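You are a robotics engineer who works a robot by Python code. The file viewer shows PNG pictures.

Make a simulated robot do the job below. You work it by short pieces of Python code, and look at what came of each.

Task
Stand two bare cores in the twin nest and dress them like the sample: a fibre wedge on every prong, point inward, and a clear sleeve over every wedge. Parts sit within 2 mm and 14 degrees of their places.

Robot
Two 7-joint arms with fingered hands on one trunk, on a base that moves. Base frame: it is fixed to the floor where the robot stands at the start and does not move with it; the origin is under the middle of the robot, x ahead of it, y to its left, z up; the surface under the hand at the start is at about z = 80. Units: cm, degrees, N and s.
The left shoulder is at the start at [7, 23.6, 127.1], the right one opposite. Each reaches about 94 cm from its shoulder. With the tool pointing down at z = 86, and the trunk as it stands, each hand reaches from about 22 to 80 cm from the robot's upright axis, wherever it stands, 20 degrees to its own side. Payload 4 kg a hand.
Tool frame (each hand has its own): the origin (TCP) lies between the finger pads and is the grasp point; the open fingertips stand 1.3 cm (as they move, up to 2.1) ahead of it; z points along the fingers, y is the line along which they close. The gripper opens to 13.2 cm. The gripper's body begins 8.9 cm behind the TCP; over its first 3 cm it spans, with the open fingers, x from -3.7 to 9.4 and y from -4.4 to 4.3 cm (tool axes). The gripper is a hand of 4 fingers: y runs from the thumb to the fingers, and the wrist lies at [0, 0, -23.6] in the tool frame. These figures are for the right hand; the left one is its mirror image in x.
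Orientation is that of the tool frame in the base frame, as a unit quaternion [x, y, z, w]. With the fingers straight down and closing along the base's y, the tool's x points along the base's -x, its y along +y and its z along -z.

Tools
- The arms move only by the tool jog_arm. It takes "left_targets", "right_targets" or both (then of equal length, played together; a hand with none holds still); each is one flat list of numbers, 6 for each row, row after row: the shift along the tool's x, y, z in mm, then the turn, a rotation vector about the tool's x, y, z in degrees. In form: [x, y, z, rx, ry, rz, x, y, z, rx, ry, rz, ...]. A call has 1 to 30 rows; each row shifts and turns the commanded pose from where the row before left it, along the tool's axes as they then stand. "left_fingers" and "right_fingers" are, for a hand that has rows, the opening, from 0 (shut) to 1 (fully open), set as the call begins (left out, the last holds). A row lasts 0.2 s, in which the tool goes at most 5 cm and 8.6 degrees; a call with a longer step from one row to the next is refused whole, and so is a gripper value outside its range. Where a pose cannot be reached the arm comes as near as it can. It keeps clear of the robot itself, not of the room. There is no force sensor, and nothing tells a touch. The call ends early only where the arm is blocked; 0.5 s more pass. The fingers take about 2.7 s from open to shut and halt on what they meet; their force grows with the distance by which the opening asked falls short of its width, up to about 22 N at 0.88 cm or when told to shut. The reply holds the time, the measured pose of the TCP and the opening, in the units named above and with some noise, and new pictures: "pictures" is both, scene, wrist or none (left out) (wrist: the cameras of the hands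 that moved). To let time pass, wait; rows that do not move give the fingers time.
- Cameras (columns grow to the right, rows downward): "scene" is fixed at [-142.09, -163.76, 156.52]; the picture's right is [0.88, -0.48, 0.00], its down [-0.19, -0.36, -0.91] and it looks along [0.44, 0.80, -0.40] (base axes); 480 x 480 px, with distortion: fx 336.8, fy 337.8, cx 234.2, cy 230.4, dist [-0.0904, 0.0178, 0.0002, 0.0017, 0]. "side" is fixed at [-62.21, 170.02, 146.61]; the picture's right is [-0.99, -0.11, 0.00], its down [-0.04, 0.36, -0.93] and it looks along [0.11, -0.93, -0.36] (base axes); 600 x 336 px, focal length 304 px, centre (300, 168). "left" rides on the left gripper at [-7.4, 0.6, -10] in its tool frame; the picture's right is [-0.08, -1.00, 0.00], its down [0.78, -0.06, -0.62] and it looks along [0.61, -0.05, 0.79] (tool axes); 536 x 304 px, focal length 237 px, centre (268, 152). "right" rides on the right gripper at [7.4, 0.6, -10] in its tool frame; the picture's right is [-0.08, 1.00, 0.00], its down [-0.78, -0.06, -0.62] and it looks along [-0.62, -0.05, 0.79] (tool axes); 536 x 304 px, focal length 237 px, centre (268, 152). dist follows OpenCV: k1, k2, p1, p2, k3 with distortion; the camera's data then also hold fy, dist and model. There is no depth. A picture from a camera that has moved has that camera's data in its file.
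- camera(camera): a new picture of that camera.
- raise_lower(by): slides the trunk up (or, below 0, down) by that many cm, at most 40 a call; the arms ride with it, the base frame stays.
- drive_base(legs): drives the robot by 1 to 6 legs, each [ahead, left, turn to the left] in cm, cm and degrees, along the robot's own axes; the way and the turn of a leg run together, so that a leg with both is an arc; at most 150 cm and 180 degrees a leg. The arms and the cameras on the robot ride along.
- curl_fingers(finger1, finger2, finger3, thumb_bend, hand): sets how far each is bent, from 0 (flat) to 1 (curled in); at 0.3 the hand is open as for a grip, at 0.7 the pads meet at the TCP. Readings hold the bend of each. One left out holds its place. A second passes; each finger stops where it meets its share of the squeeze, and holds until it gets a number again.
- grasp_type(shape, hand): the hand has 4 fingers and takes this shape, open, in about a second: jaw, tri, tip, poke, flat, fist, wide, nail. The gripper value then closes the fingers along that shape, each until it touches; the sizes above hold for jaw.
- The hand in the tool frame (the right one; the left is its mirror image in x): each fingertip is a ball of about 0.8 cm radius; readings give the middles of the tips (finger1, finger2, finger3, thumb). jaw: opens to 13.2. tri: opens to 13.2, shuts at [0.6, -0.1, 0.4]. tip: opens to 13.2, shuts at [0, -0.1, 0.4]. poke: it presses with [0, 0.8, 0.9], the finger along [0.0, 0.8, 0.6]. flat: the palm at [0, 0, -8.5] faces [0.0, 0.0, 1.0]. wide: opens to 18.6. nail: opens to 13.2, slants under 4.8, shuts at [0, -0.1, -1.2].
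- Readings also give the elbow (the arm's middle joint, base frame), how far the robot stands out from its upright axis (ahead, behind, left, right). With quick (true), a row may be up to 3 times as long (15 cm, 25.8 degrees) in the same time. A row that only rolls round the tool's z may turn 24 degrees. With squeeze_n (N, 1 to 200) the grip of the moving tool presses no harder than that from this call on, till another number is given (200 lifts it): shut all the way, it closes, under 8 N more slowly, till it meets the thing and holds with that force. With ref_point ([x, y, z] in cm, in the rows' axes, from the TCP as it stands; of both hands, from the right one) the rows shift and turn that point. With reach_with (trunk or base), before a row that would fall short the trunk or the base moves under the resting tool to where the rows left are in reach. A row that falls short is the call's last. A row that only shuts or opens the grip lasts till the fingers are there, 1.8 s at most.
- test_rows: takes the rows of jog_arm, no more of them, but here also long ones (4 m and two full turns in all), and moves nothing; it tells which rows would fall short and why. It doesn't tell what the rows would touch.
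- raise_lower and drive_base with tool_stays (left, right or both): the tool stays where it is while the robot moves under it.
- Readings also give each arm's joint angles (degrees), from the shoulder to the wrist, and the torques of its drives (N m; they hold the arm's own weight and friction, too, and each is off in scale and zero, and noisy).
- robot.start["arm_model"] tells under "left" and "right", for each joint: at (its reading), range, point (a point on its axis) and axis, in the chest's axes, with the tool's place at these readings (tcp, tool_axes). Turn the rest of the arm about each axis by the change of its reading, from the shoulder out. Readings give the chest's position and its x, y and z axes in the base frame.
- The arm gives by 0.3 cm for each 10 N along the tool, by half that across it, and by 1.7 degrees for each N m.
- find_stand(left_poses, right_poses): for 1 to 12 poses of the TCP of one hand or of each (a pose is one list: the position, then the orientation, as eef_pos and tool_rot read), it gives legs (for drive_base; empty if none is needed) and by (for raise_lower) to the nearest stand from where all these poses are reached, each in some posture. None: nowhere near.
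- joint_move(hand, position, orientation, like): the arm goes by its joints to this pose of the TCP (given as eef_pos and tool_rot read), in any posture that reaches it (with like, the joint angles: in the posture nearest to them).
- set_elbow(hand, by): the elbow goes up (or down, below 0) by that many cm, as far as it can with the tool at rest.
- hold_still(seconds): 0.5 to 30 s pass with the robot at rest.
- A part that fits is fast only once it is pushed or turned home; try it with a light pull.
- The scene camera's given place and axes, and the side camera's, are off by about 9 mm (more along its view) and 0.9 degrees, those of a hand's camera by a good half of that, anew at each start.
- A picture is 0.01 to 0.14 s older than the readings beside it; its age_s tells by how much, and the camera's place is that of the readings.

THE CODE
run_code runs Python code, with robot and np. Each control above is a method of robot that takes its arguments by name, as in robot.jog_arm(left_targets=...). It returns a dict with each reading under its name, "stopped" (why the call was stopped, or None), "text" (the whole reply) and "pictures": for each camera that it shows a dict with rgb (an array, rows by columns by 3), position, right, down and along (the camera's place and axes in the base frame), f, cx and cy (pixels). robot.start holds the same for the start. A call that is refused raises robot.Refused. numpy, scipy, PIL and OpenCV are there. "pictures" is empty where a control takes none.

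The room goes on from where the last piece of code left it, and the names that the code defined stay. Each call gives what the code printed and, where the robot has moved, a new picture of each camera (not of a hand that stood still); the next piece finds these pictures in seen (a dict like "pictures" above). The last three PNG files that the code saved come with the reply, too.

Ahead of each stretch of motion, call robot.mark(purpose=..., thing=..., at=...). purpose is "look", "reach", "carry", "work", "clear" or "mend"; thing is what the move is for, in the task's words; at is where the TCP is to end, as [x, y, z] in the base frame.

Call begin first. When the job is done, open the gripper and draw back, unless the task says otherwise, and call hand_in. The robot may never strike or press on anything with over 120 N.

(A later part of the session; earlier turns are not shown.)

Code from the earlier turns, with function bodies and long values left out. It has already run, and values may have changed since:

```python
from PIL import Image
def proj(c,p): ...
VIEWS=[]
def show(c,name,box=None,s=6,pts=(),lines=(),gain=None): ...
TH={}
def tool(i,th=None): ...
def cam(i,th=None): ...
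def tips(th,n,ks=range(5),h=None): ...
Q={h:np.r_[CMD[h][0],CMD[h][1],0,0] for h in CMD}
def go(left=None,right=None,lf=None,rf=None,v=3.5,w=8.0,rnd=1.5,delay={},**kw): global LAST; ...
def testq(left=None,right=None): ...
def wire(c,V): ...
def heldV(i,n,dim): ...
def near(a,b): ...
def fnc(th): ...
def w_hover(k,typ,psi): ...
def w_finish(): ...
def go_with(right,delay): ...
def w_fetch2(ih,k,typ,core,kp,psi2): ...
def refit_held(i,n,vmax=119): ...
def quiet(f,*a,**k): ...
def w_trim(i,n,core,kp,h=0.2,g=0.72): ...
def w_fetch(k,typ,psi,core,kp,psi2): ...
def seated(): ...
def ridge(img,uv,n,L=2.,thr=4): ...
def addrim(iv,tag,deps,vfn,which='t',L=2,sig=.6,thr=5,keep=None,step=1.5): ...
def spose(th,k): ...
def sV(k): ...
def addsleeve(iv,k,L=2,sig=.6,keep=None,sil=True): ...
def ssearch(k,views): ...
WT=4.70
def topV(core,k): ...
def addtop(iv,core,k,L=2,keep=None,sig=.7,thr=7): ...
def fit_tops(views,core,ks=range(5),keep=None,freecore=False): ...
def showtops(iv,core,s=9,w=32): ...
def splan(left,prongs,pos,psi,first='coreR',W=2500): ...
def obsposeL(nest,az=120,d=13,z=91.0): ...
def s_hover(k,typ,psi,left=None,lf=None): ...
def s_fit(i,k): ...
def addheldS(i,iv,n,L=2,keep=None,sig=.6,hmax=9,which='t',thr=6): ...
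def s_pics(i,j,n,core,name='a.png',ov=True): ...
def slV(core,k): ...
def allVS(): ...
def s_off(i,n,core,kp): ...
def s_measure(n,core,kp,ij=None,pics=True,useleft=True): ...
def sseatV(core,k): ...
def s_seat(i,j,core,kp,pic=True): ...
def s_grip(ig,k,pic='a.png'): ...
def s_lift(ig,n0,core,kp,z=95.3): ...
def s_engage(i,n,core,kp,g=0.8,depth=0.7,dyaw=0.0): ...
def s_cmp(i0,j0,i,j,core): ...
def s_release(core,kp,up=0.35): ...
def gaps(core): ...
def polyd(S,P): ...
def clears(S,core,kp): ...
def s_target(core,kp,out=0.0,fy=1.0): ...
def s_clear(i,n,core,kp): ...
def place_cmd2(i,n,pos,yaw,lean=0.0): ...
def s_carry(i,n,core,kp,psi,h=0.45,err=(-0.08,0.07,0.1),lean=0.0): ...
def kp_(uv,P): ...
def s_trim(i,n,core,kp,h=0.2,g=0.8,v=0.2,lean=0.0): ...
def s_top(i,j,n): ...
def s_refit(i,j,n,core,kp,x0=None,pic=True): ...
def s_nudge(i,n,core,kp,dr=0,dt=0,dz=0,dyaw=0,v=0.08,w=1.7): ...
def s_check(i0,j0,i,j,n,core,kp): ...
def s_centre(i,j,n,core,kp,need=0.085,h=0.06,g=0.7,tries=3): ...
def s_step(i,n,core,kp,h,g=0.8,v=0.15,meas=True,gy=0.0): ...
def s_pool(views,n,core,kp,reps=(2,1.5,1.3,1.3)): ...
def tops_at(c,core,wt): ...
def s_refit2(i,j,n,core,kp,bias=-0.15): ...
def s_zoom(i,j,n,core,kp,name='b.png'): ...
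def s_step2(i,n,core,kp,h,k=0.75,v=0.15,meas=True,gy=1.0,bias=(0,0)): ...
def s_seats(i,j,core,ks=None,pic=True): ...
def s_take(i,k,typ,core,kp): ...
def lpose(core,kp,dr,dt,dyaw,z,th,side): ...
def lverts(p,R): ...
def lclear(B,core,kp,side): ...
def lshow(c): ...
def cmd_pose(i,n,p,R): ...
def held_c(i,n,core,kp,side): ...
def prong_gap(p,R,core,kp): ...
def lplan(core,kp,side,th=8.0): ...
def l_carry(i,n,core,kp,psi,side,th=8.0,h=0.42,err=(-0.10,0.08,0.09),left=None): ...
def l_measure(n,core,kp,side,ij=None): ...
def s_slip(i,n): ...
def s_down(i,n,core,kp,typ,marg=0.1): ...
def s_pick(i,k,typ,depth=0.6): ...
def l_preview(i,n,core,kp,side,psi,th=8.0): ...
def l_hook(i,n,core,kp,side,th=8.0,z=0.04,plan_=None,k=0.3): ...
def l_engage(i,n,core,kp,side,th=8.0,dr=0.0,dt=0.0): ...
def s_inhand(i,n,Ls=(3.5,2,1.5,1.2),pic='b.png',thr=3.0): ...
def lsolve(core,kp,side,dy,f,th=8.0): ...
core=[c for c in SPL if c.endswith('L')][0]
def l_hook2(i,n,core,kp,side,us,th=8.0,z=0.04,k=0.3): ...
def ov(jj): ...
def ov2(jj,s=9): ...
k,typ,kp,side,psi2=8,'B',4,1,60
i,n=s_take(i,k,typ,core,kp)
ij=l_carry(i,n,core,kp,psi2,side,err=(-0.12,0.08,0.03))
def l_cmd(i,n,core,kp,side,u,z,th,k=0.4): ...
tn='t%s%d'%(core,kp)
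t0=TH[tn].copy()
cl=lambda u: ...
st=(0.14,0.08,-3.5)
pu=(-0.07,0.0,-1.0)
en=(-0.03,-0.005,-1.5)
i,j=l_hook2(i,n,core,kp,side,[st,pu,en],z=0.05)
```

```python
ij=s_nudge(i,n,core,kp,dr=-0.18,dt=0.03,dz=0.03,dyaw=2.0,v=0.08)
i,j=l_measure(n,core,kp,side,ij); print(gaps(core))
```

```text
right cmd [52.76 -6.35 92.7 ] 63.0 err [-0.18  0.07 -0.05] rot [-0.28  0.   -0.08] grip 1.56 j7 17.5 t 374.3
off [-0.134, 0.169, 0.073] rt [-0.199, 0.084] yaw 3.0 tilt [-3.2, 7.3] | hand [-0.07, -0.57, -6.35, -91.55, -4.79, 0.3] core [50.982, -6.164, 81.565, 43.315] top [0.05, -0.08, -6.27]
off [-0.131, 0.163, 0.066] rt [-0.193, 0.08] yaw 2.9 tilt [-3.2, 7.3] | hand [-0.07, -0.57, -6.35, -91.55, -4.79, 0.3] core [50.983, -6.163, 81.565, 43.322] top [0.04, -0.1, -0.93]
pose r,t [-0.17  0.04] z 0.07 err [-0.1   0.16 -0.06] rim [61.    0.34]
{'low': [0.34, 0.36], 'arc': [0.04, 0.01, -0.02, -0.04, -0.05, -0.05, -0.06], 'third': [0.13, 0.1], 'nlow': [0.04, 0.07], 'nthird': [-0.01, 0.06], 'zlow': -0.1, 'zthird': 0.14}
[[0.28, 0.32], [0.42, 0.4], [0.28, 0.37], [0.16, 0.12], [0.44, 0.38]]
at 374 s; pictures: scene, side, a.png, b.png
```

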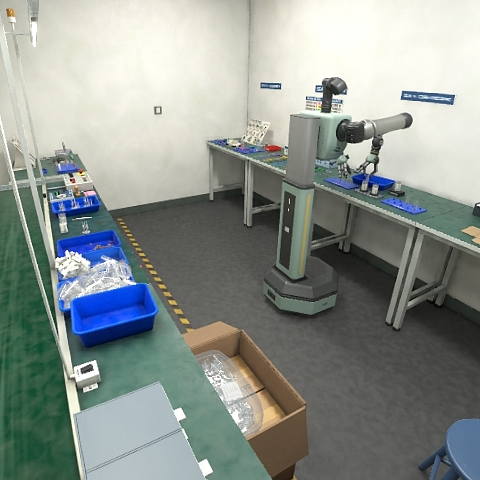

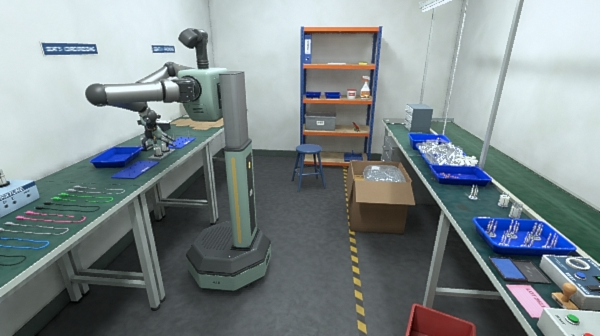

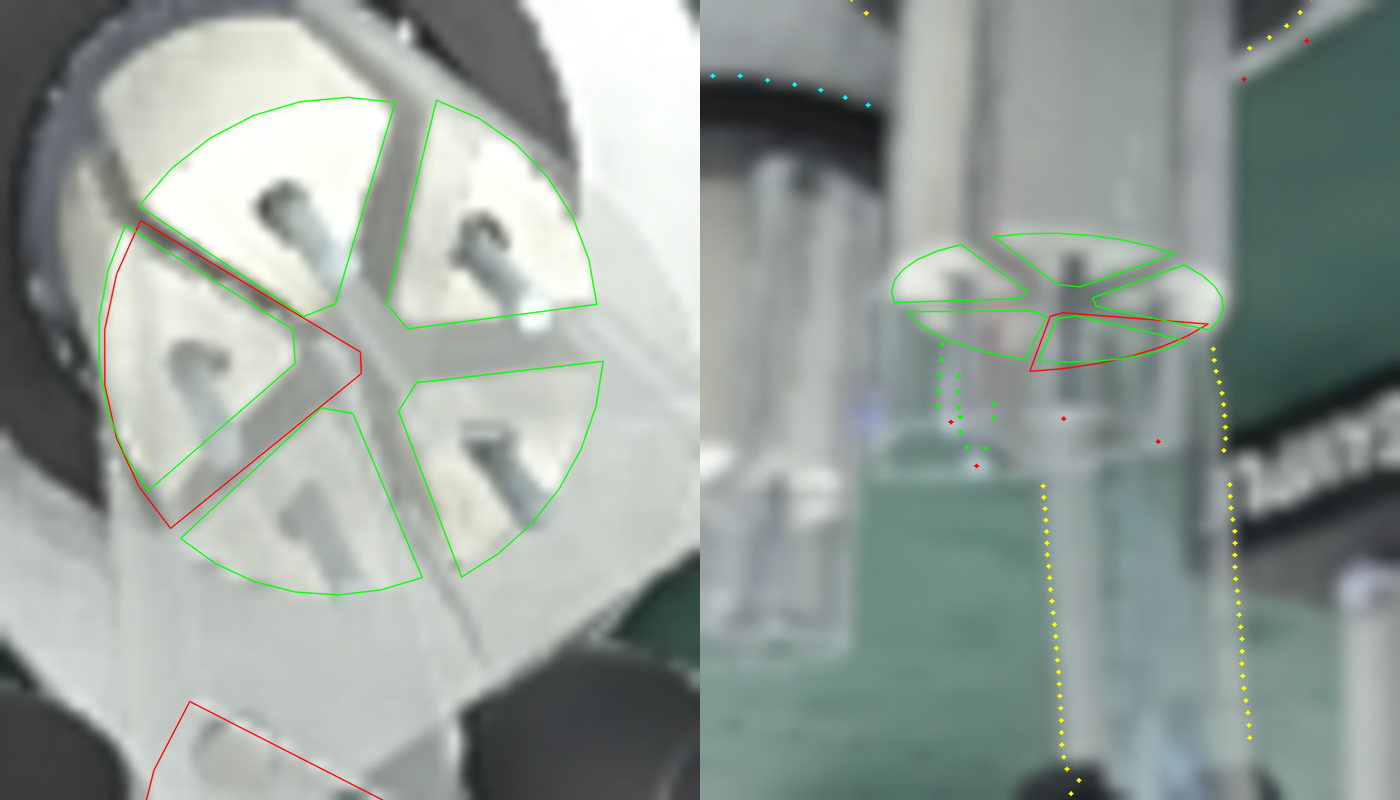

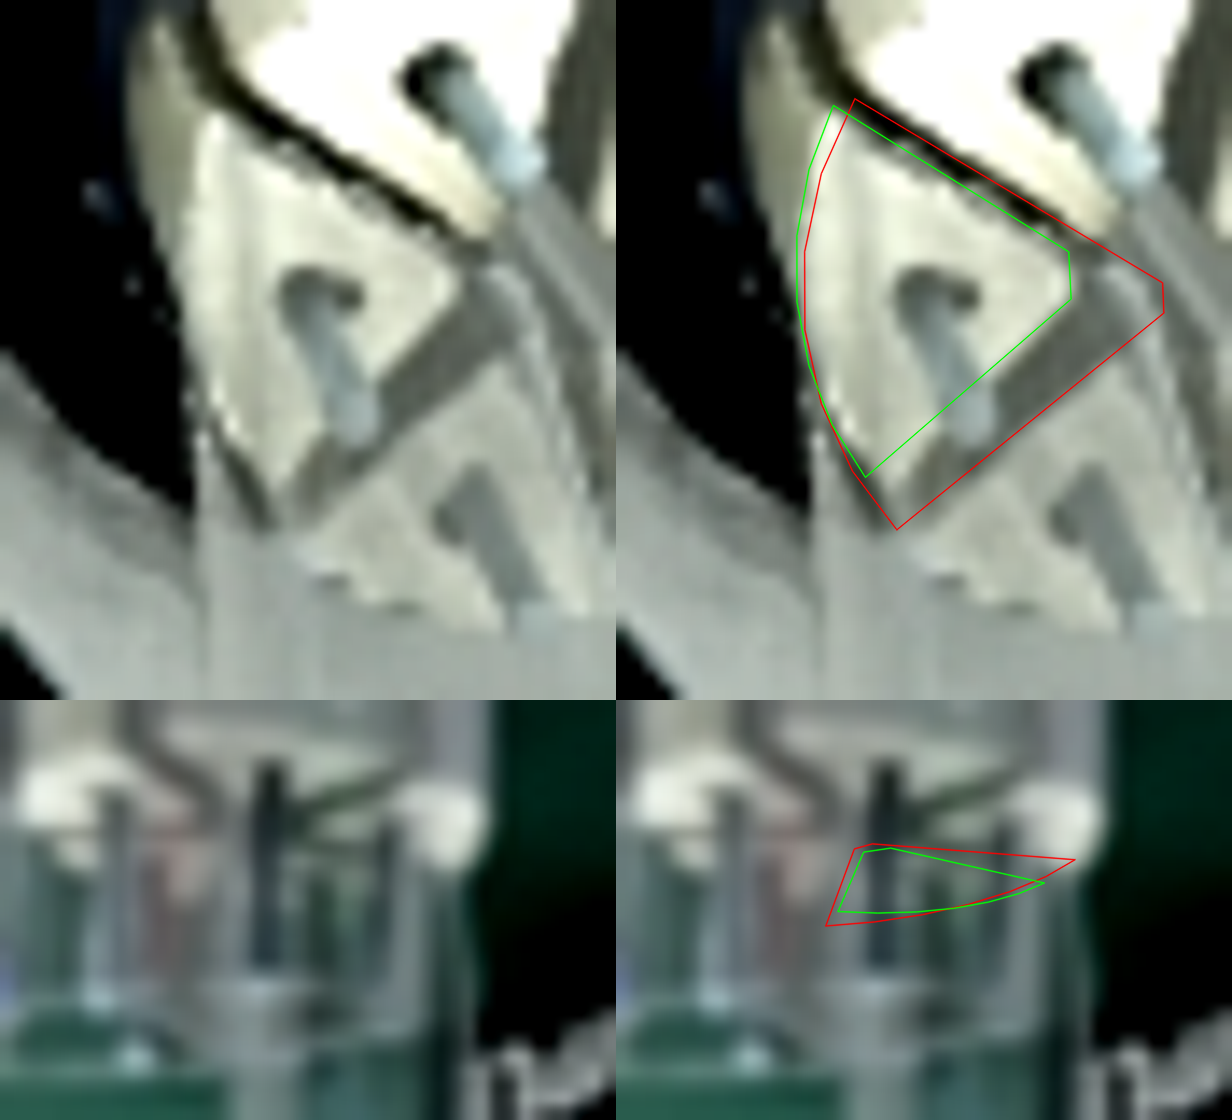

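```python
TH[tn]=np.array([0.04,-0.08,2.0])
i,j=l_measure(n,core,kp,side,(i,j)); print(gaps(core)); print([np.round(TH['t%s%d'%(core,k)],2).tolist() for k in range(5)])
m2=proj(cam(i),tips(TH,core,[4],h=WT))[0].astype(int)
box=(m2[0]-14,m2[1]-24,m2[0]+26,m2[1]+22)
a=show(cam(i),None,box,17); b=show(cam(i),None,box,17,lines=[wire(cam(i),heldV(i,n,'sdim')(TH))[:1],[wire(cam(i),topV(core,k)(TH))[1] for k in range(5)]])
Image.fromarray(np.hstack([a,b])).save('a.png')
```

```text
off [-0.138, 0.137, 0.061] rt [-0.187, 0.054] yaw -0.1 tilt [-3.2, 7.3] | hand [-0.07, -0.57, -6.35, -91.55, -4.79, 0.29] core [50.985, -6.162, 81.566, 43.373] top [0.03, -0.08, 3.0]
off [-0.138, 0.135, 0.059] rt [-0.186, 0.052] yaw -0.3 tilt [-3.2, 7.3] | hand [-0.07, -0.57, -6.35, -91.55, -4.79, 0.29] core [50.987, -6.161, 81.567, 43.379] top [0.02, -0.08, 3.23]
pose r,t [-0.17  0.03] z 0.06 err [-0.1   0.16 -0.06] rim [61.    0.34]
{'low': [0.35, 0.27], 'arc': [0.09, 0.05, 0.01, -0.02, -0.04, -0.06, -0.08], 'third': [0.1, 0.18], 'nlow': [0.04, 0.07], 'nthird': [-0.01, 0.06], 'zlow': -0.11, 'zthird': 0.14}
[[0.28, 0.31], [0.42, 0.4], [0.28, 0.37], [0.24, 0.09], [0.34, 0.39]]
[[0.04, 0.01, 1.13], [0.14, -0.07, 0.03], [0.02, -0.01, 0.85], [-0.0, 0.07, -2.71], [0.02, -0.08, 3.23]]
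at 374 s; pictures: b.png, a.png
```

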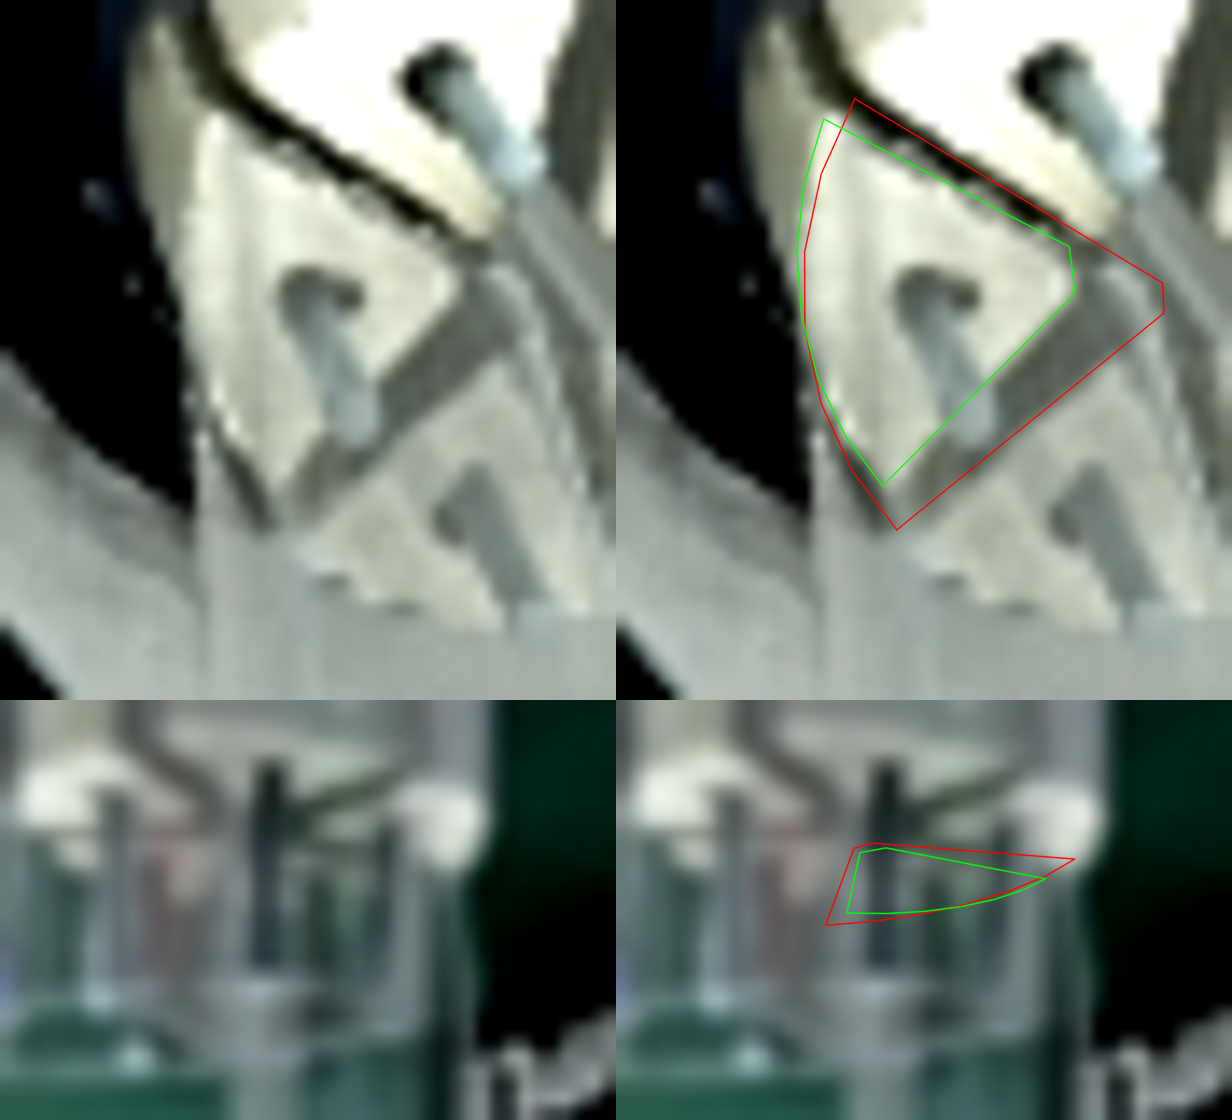

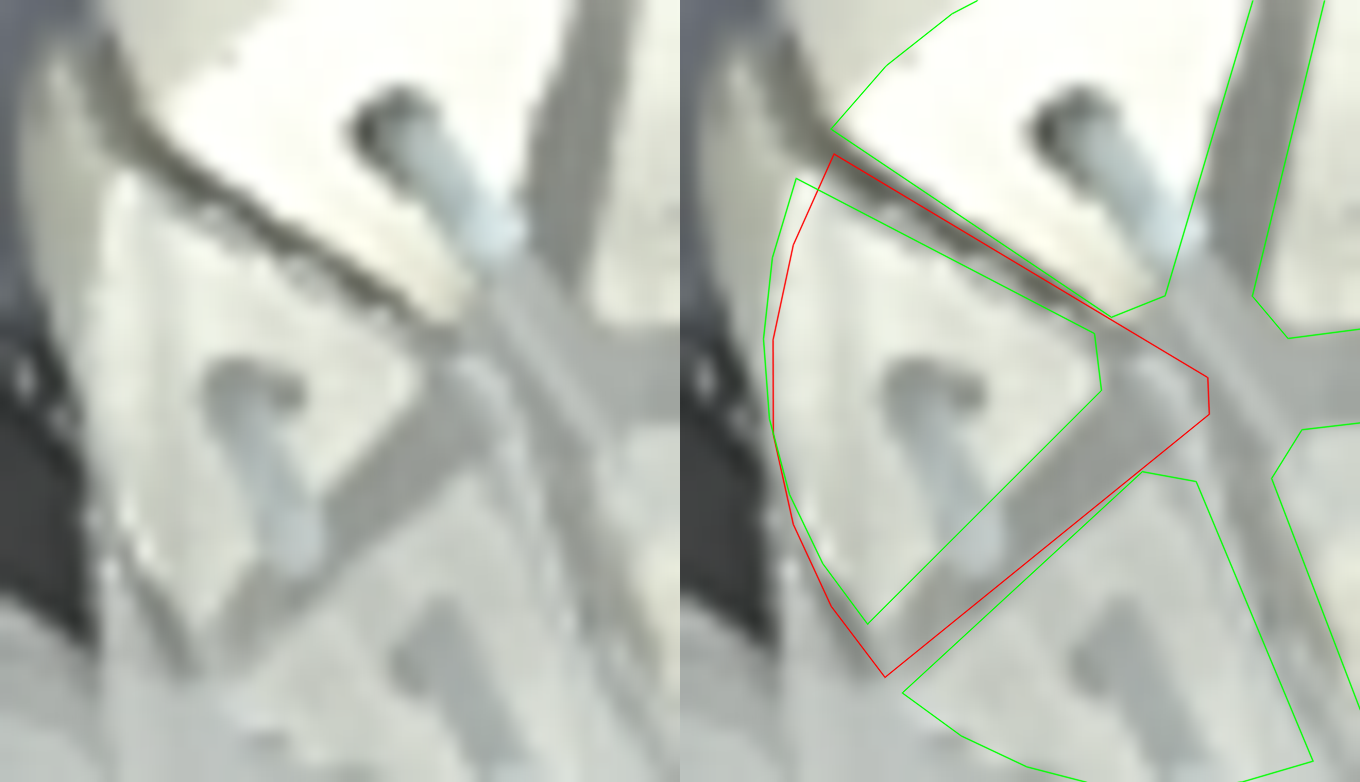

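```python
sd=-0.4
from scipy.optimize import least_squares
def cl2(u,z,sd,th=8): return lclear(lverts(*lpose(core,kp,*u,z,th,sd)),core,kp,-1)
def f(u):
    c=cl2(u,0,sd); return [c['low'][1]-c['nlow'][1],c['low'][0]-c['nlow'][0],c['arc'].min()-0.14]
u=least_squares(f,[0.03,-0.04,0]).x; print(np.round(u,3)); lshow(cl2(u,0.17,sd))
p,R=lpose(core,kp,*u,0.17,8,sd); print(np.round(lverts(p,R)[:,2]-TH[core][2]-WT,2), prong_gap(p,R,core,kp))
q1=l_cmd(i,n,core,kp,1,(u[0]-0.05,u[1]+0.03,u[2]),0.1,8,0.3); q2=l_cmd(i,n,core,kp,0.3,u,0.2,7,0.3); q3=l_cmd(i,n,core,kp,sd,u,0.2,8,0.3)
print(Q['right'],q1,q2,q3,testq(right=[q1,q2,q3]),sep='\n')
```

```text
[ 0.04 -0.04  0.41]
{'low': [0.05, 0.12], 'arc': [0.14, 0.16, 0.18, 0.2, 0.21, 0.23, 0.24], 'third': [0.15, 0.09], 'nlow': [0.05, 0.12], 'nthird': [0.24, 0.25], 'zlow': 0.05, 'zthird': 0.17}
[0.31 0.3  0.05 0.04 0.05 0.06 0.09 0.12 0.17] 0.22879322725575885
[52.76 -6.35 92.7  62.99 -9.96  5.71]
[ 52.9   -6.48  92.72  63.25 -10.23   5.44]
[ 52.86  -7.04  92.84  63.43 -11.71   1.06]
[ 52.69  -7.52  92.83  63.61 -12.31  -3.53]
every row is in reach
at 374 s; pictures: scene, side
```

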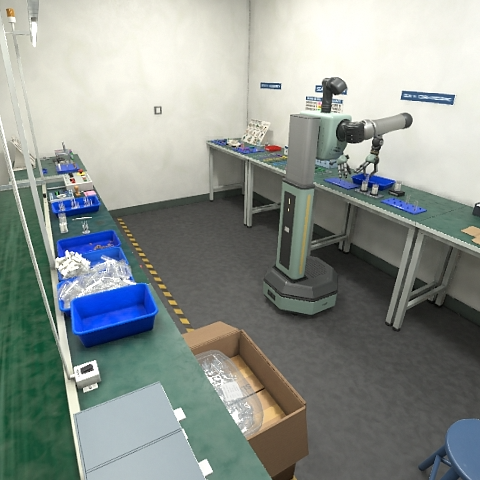

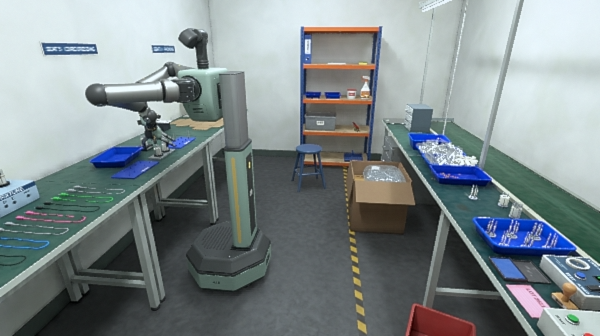

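```python
go(right=[(q1,0.1),(q2,0.3),(q3,0.3)],w=2.4,rnd=1)
i,j=l_measure(n,core,kp,-1); print(gaps(core)); print([np.round(TH['t%s%d'%(core,k)],2).tolist() for k in range(5)])
```

```text
right cmd [52.69 -7.52 92.83] 63.6 err [-0.17  0.13 -0.09] rot [ 0.   -0.07  0.15] grip 1.56 j7 14.4 t 376.3
off [0.038, -0.039, 0.149] rt [0.052, -0.016] yaw -0.1 tilt [6.3, 5.2] | hand [-0.07, -0.57, -6.35, -91.44, -4.76, 0.28] core [50.993, -6.166, 81.568, 42.951] top [0.0, -0.04, 4.02]
off [0.008, -0.052, 0.152] rt [0.032, -0.041] yaw -2.7 tilt [6.3, 5.2] | hand [-0.07, -0.57, -6.35, -91.44, -4.76, 0.27] core [50.997, -6.167, 81.57, 42.941] top [0.01, -0.0, 7.26]
pose r,t [ 0.04 -0.02] z 0.15 err [-0.1   0.11 -0.09] rim [61.    0.32]
{'low': [0.05, 0.2], 'arc': [0.14, 0.16, 0.18, 0.2, 0.23, 0.25, 0.27], 'third': [0.13, -0.01], 'nlow': [0.07, 0.18], 'nthird': [0.25, 0.19], 'zlow': 0.03, 'zthird': 0.15}
[[0.44, 0.33], [0.36, 0.43], [0.29, 0.38], [0.38, 0.13], [0.19, 0.39]]
[[0.09, -0.02, -0.87], [0.13, -0.04, 3.35], [0.04, 0.01, 0.65], [0.03, 0.07, -3.11], [0.01, -0.0, 7.26]]
at 376 s; pictures: scene, right, side, a.png, b.png
```

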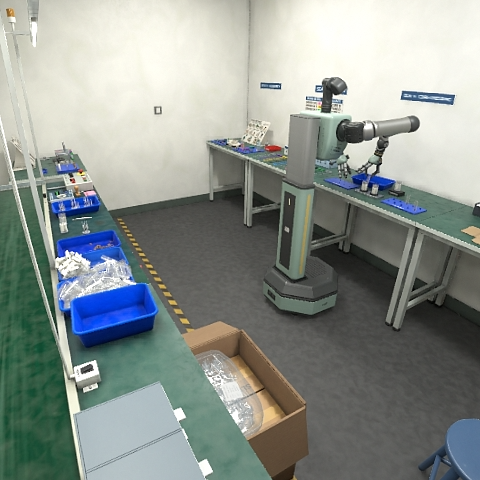

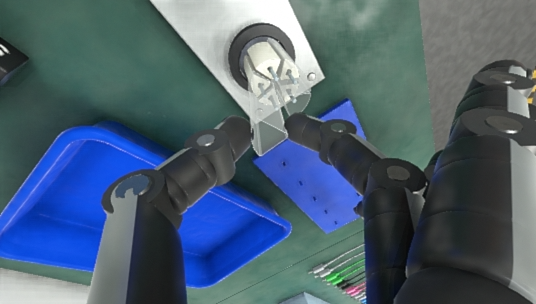

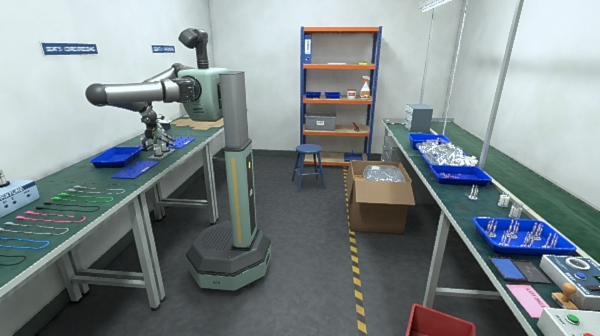

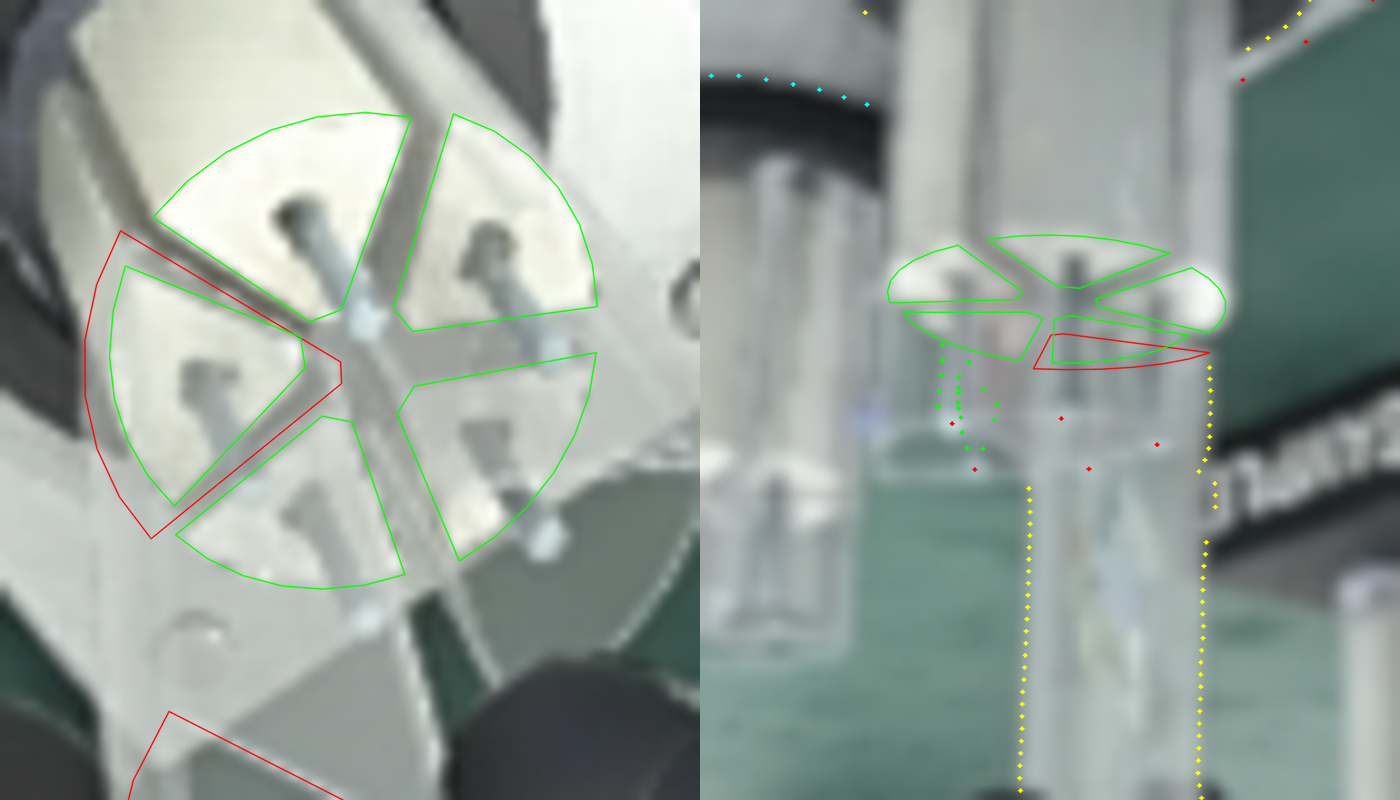

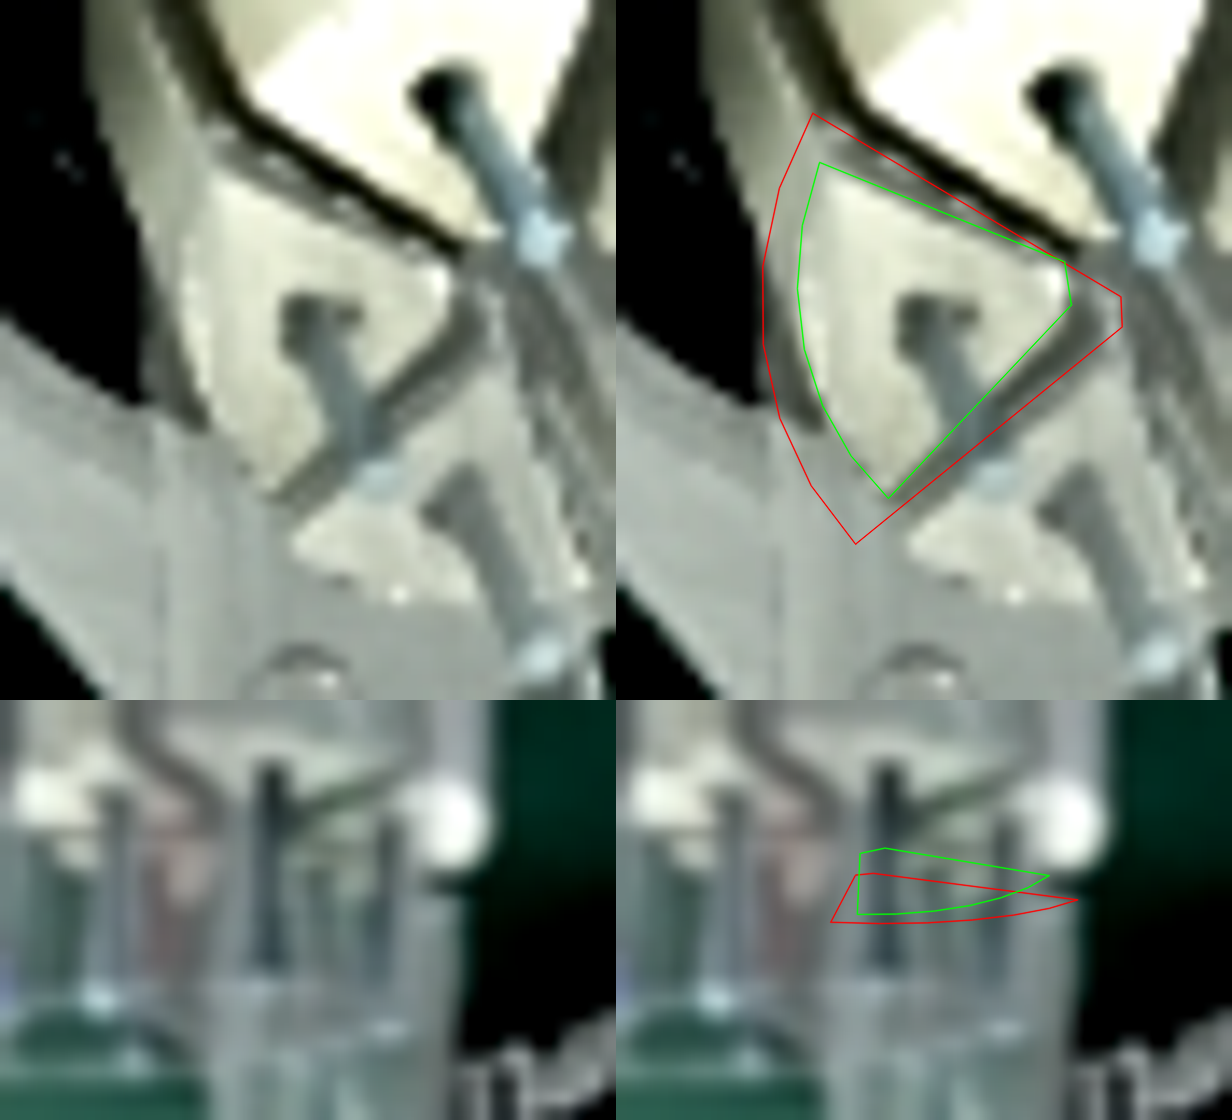

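```python
w=[(l_cmd(i,n,core,kp,sd,(0.05,-0.02,0.5),0.05,8,0.2),0.1),(l_cmd(i,n,core,kp,sd,(-0.04,0.0,0.3),0.03,8,0.2),0.09),(l_cmd(i,n,core,kp,sd,(-0.12,0.02,0.0),0.03,8,0.2),0.06),(l_cmd(i,n,core,kp,sd,(-0.03,0.0,0.0),0.03,8,0.2),0.06)]
go(right=w,w=2,rnd=1)
TH[tn]=np.array([0.0,0.0,2.5])
i,j=l_measure(n,core,kp,-1); i,j=l_measure(n,core,kp,-1,(i,j)); print(gaps(core)); print([np.round(TH['t%s%d'%(core,k)],2).tolist() for k in range(5)])
```

```text
right cmd [52.65 -7.43 92.69] 62.3 err [-0.17  0.09  0.03] rot [-0.12  0.32 -0.02] grip 1.57 j7 16.0 t 377.9
off [-0.061, -0.06, 0.133] rt [-0.024, -0.082] yaw -3.5 tilt [6.0, 5.6] | hand [-0.07, -0.57, -6.35, -91.34, -4.75, 0.28] core [50.999, -6.161, 81.571, 42.916] top [0.02, 0.02, 4.98]
off [-0.063, -0.06, 0.133] rt [-0.025, -0.083] yaw -3.6 tilt [6.0, 5.6] | hand [-0.07, -0.57, -6.35, -91.34, -4.75, 0.27] core [51.0, -6.162, 81.572, 42.758] top [0.02, 0.03, 5.24]
pose r,t [-0.03 -0.04] z 0.13 err [-0.08  0.08  0.03] rim [62.    0.31]
{'low': [0.14, 0.28], 'arc': [0.11, 0.11, 0.11, 0.12, 0.14, 0.15, 0.17], 'third': [0.13, 0.01], 'nlow': [0.05, 0.13], 'nthird': [0.19, 0.25], 'zlow': 0.02, 'zthird': 0.12}
off [-0.063, -0.061, 0.133] rt [-0.025, -0.084] yaw -3.6 tilt [6.0, 5.6] | hand [-0.07, -0.57, -6.35, -91.34, -4.75, 0.27] core [51.0, -6.163, 81.573, 42.61] top [0.02, 0.03, 5.4]
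off [-0.063, -0.061, 0.132] rt [-0.024, -0.084] yaw -3.6 tilt [6.0, 5.6] | hand [-0.07, -0.57, -6.35, -91.34, -4.75, 0.27] core [51.0, -6.164, 81.573, 42.458] top [0.02, 0.04, 5.55]
pose r,t [-0.03 -0.03] z 0.13 err [-0.08  0.08  0.03] rim [62.    0.31]
{'low': [0.14, 0.28], 'arc': [0.11, 0.11, 0.11, 0.12, 0.14, 0.15, 0.17], 'third': [0.13, 0.01], 'nlow': [0.05, 0.13], 'nthird': [0.19, 0.25], 'zlow': 0.02, 'zthird': 0.12}
[[0.35, 0.35], [0.4, 0.41], [0.25, 0.39], [0.4, 0.2], [0.26, 0.32]]
[[0.08, 0.02, 2.94], [0.15, -0.03, 2.79], [0.05, 0.01, 2.72], [0.03, 0.05, -2.91], [0.02, 0.04, 5.55]]
at 378 s; pictures: scene, side, a.png, b.png
```

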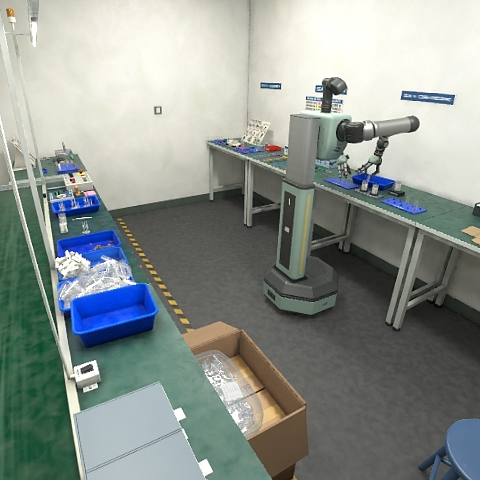

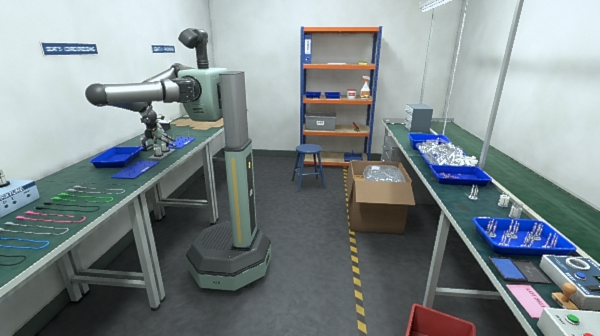

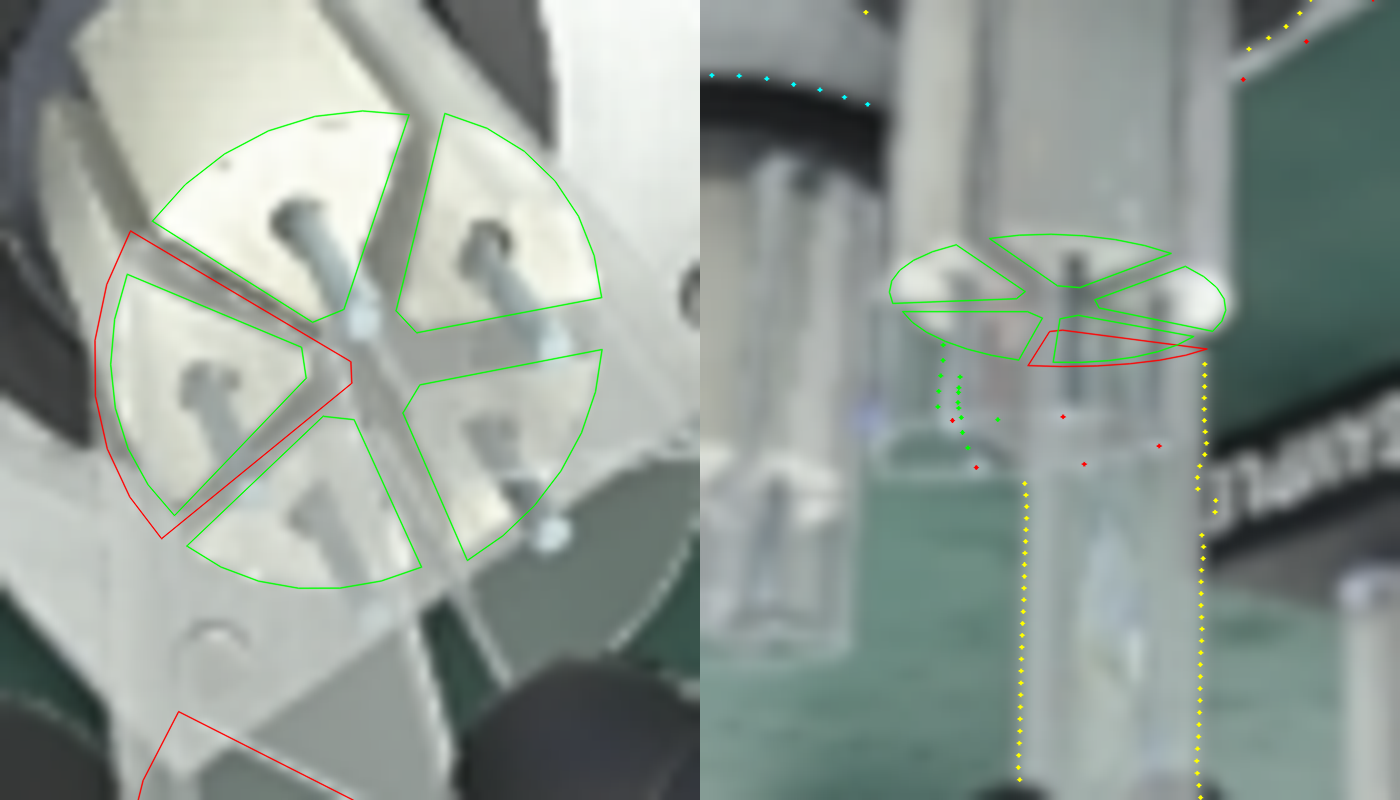

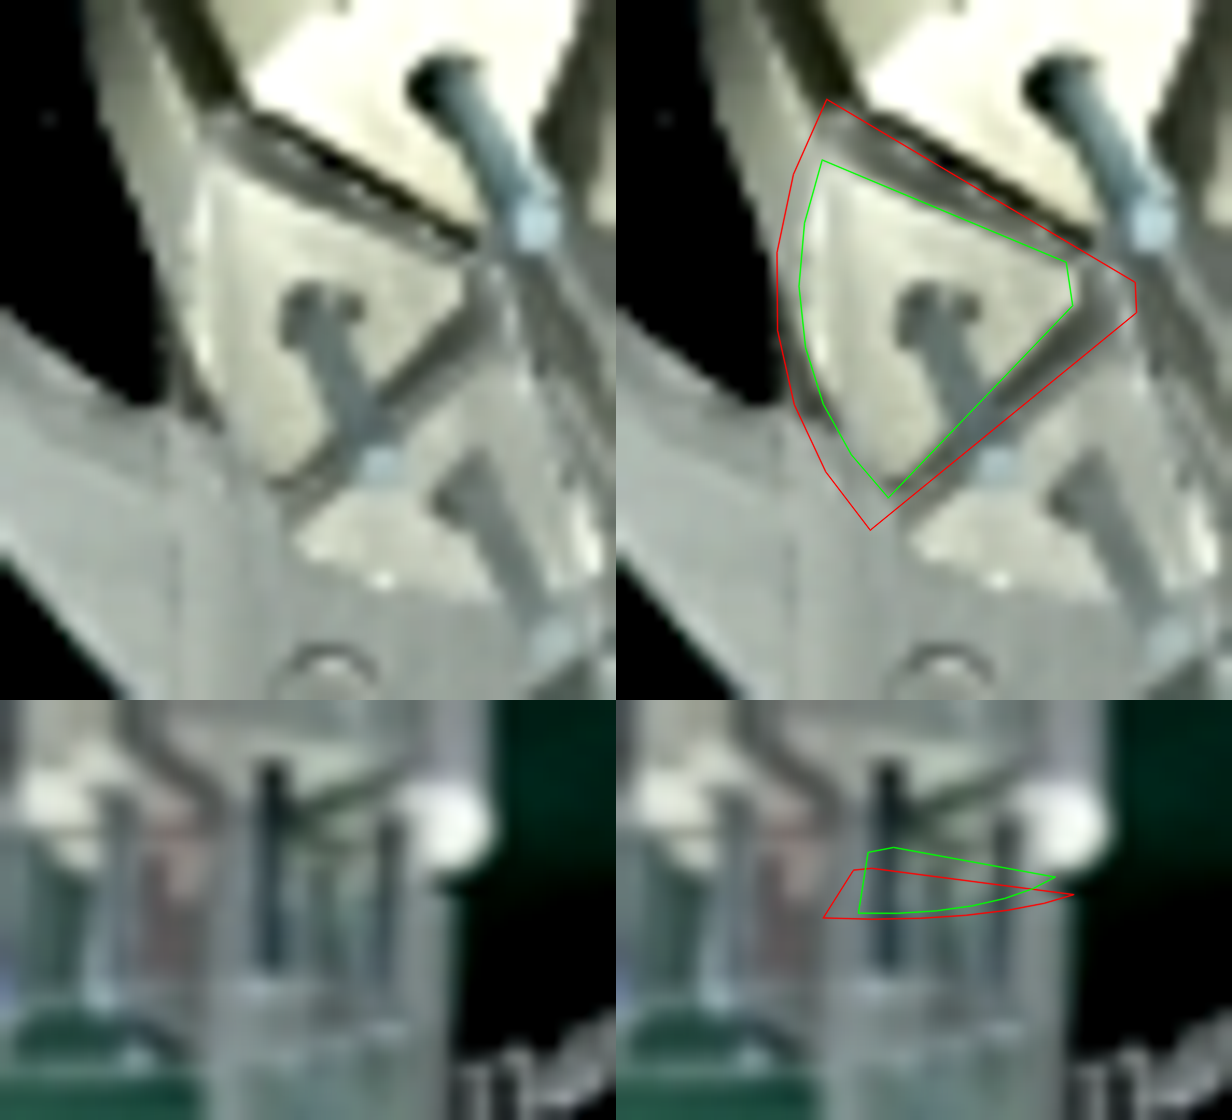

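```python
from scipy.optimize import minimize
def best(core,kp,sd,s0,u0,th=8):
    def g(u):
        c=lclear(lverts(*lpose(core,kp,u[0],u[1],u[2]*30,0,th,sd)),core,kp,s0); v=[c['arc'].min()]
        for k_ in ('low','third','nlow','nthird'):
            if c[k_] is not None: v+= [c[k_][0]+0.025,c[k_][1]]
        return np.log(np.exp(-np.array(v)/0.025).sum())*0.025
    r=minimize(g,[u0[0],u0[1],u0[2]/30],method='Nelder-Mead',options=dict(initial_simplex=np.array([u0[0],u0[1],u0[2]/30])+np.vstack([np.zeros(3),np.eye(3)*.05]))); u=r.x*[1,1,30]
    print(np.round(u,3)); lshow(lclear(lverts(*lpose(core,kp,*u,0,th,sd)),core,kp,s0)); return u
u=best(core,kp,sd,-1,(0,0.05,3))
print(l_cmd(i,n,core,kp,sd,u,0.13,8,0.2)-Q['right'])
```

```text
[-0.01  0.05  4.41]
{'low': [0.1, 0.13], 'arc': [0.13, 0.14, 0.15, 0.16, 0.16, 0.17, 0.18], 'third': [0.14, 0.12], 'nlow': [0.09, 0.27], 'nthird': [0.17, 0.13], 'zlow': -0.12, 'zthird': 0.01}
[ 0.02  0.04  0.01  4.13  0.53 -0.77]
at 378 s; pictures: none, as the robot has not moved
```

```python
go(right=[(l_cmd(i,n,core,kp,sd,u,0.12,8,0.2),0.08),(l_cmd(i,n,core,kp,sd,u,0.06,8,0.2),0.06)],w=2,rnd=1)
i,j=l_measure(n,core,kp,-1); print(gaps(core)); u=best(core,kp,sd,-1,u)
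```

```text
right cmd [52.67 -7.39 92.63] 66.4 err [-0.08  0.17 -0.01] rot [-0.21  0.13  0.35] grip 1.57 j7 12.2 t 379.0
off [0.09, -0.009, 0.036] rt [0.083, 0.037] yaw 1.6 tilt [5.9, 5.1] | hand [-0.08, -0.57, -6.35, -91.35, -4.73, 0.32] core [50.994, -6.164, 81.572, 42.138] top [-0.01, -0.04, 6.22]
off [0.104, 0.004, 0.03] rt [0.088, 0.055] yaw 2.8 tilt [5.9, 5.1] | hand [-0.08, -0.57, -6.35, -91.35, -4.73, 0.32] core [50.996, -6.163, 81.571, 42.035] top [-0.02, -0.06, 5.3]
pose r,t [0.06 0.05] z 0.03 err [-0.05  0.06 -0.01] rim [63.    0.33]
{'low': [-0.03, -0.02], 'arc': [0.2, 0.21, 0.24, 0.26, 0.28, 0.3, 0.31], 'third': [0.14, 0.14], 'nlow': [0.11, 0.29], 'nthird': [0.23, 0.18], 'zlow': -0.09, 'zthird': 0.04}
[[0.39, 0.34], [0.35, 0.43], [0.27, 0.38], [0.27, 0.08], [0.34, 0.38]]
[-0.02 -0.01  2.69]
{'low': [0.04, 0.11], 'arc': [0.12, 0.14, 0.16, 0.18, 0.2, 0.22, 0.24], 'third': [0.17, 0.12], 'nlow': [0.04, 0.16], 'nthird': [0.2, 0.21], 'zlow': -0.12, 'zthird': 0.0}
at 379 s; pictures: scene, right, side, a.png, b.png
```

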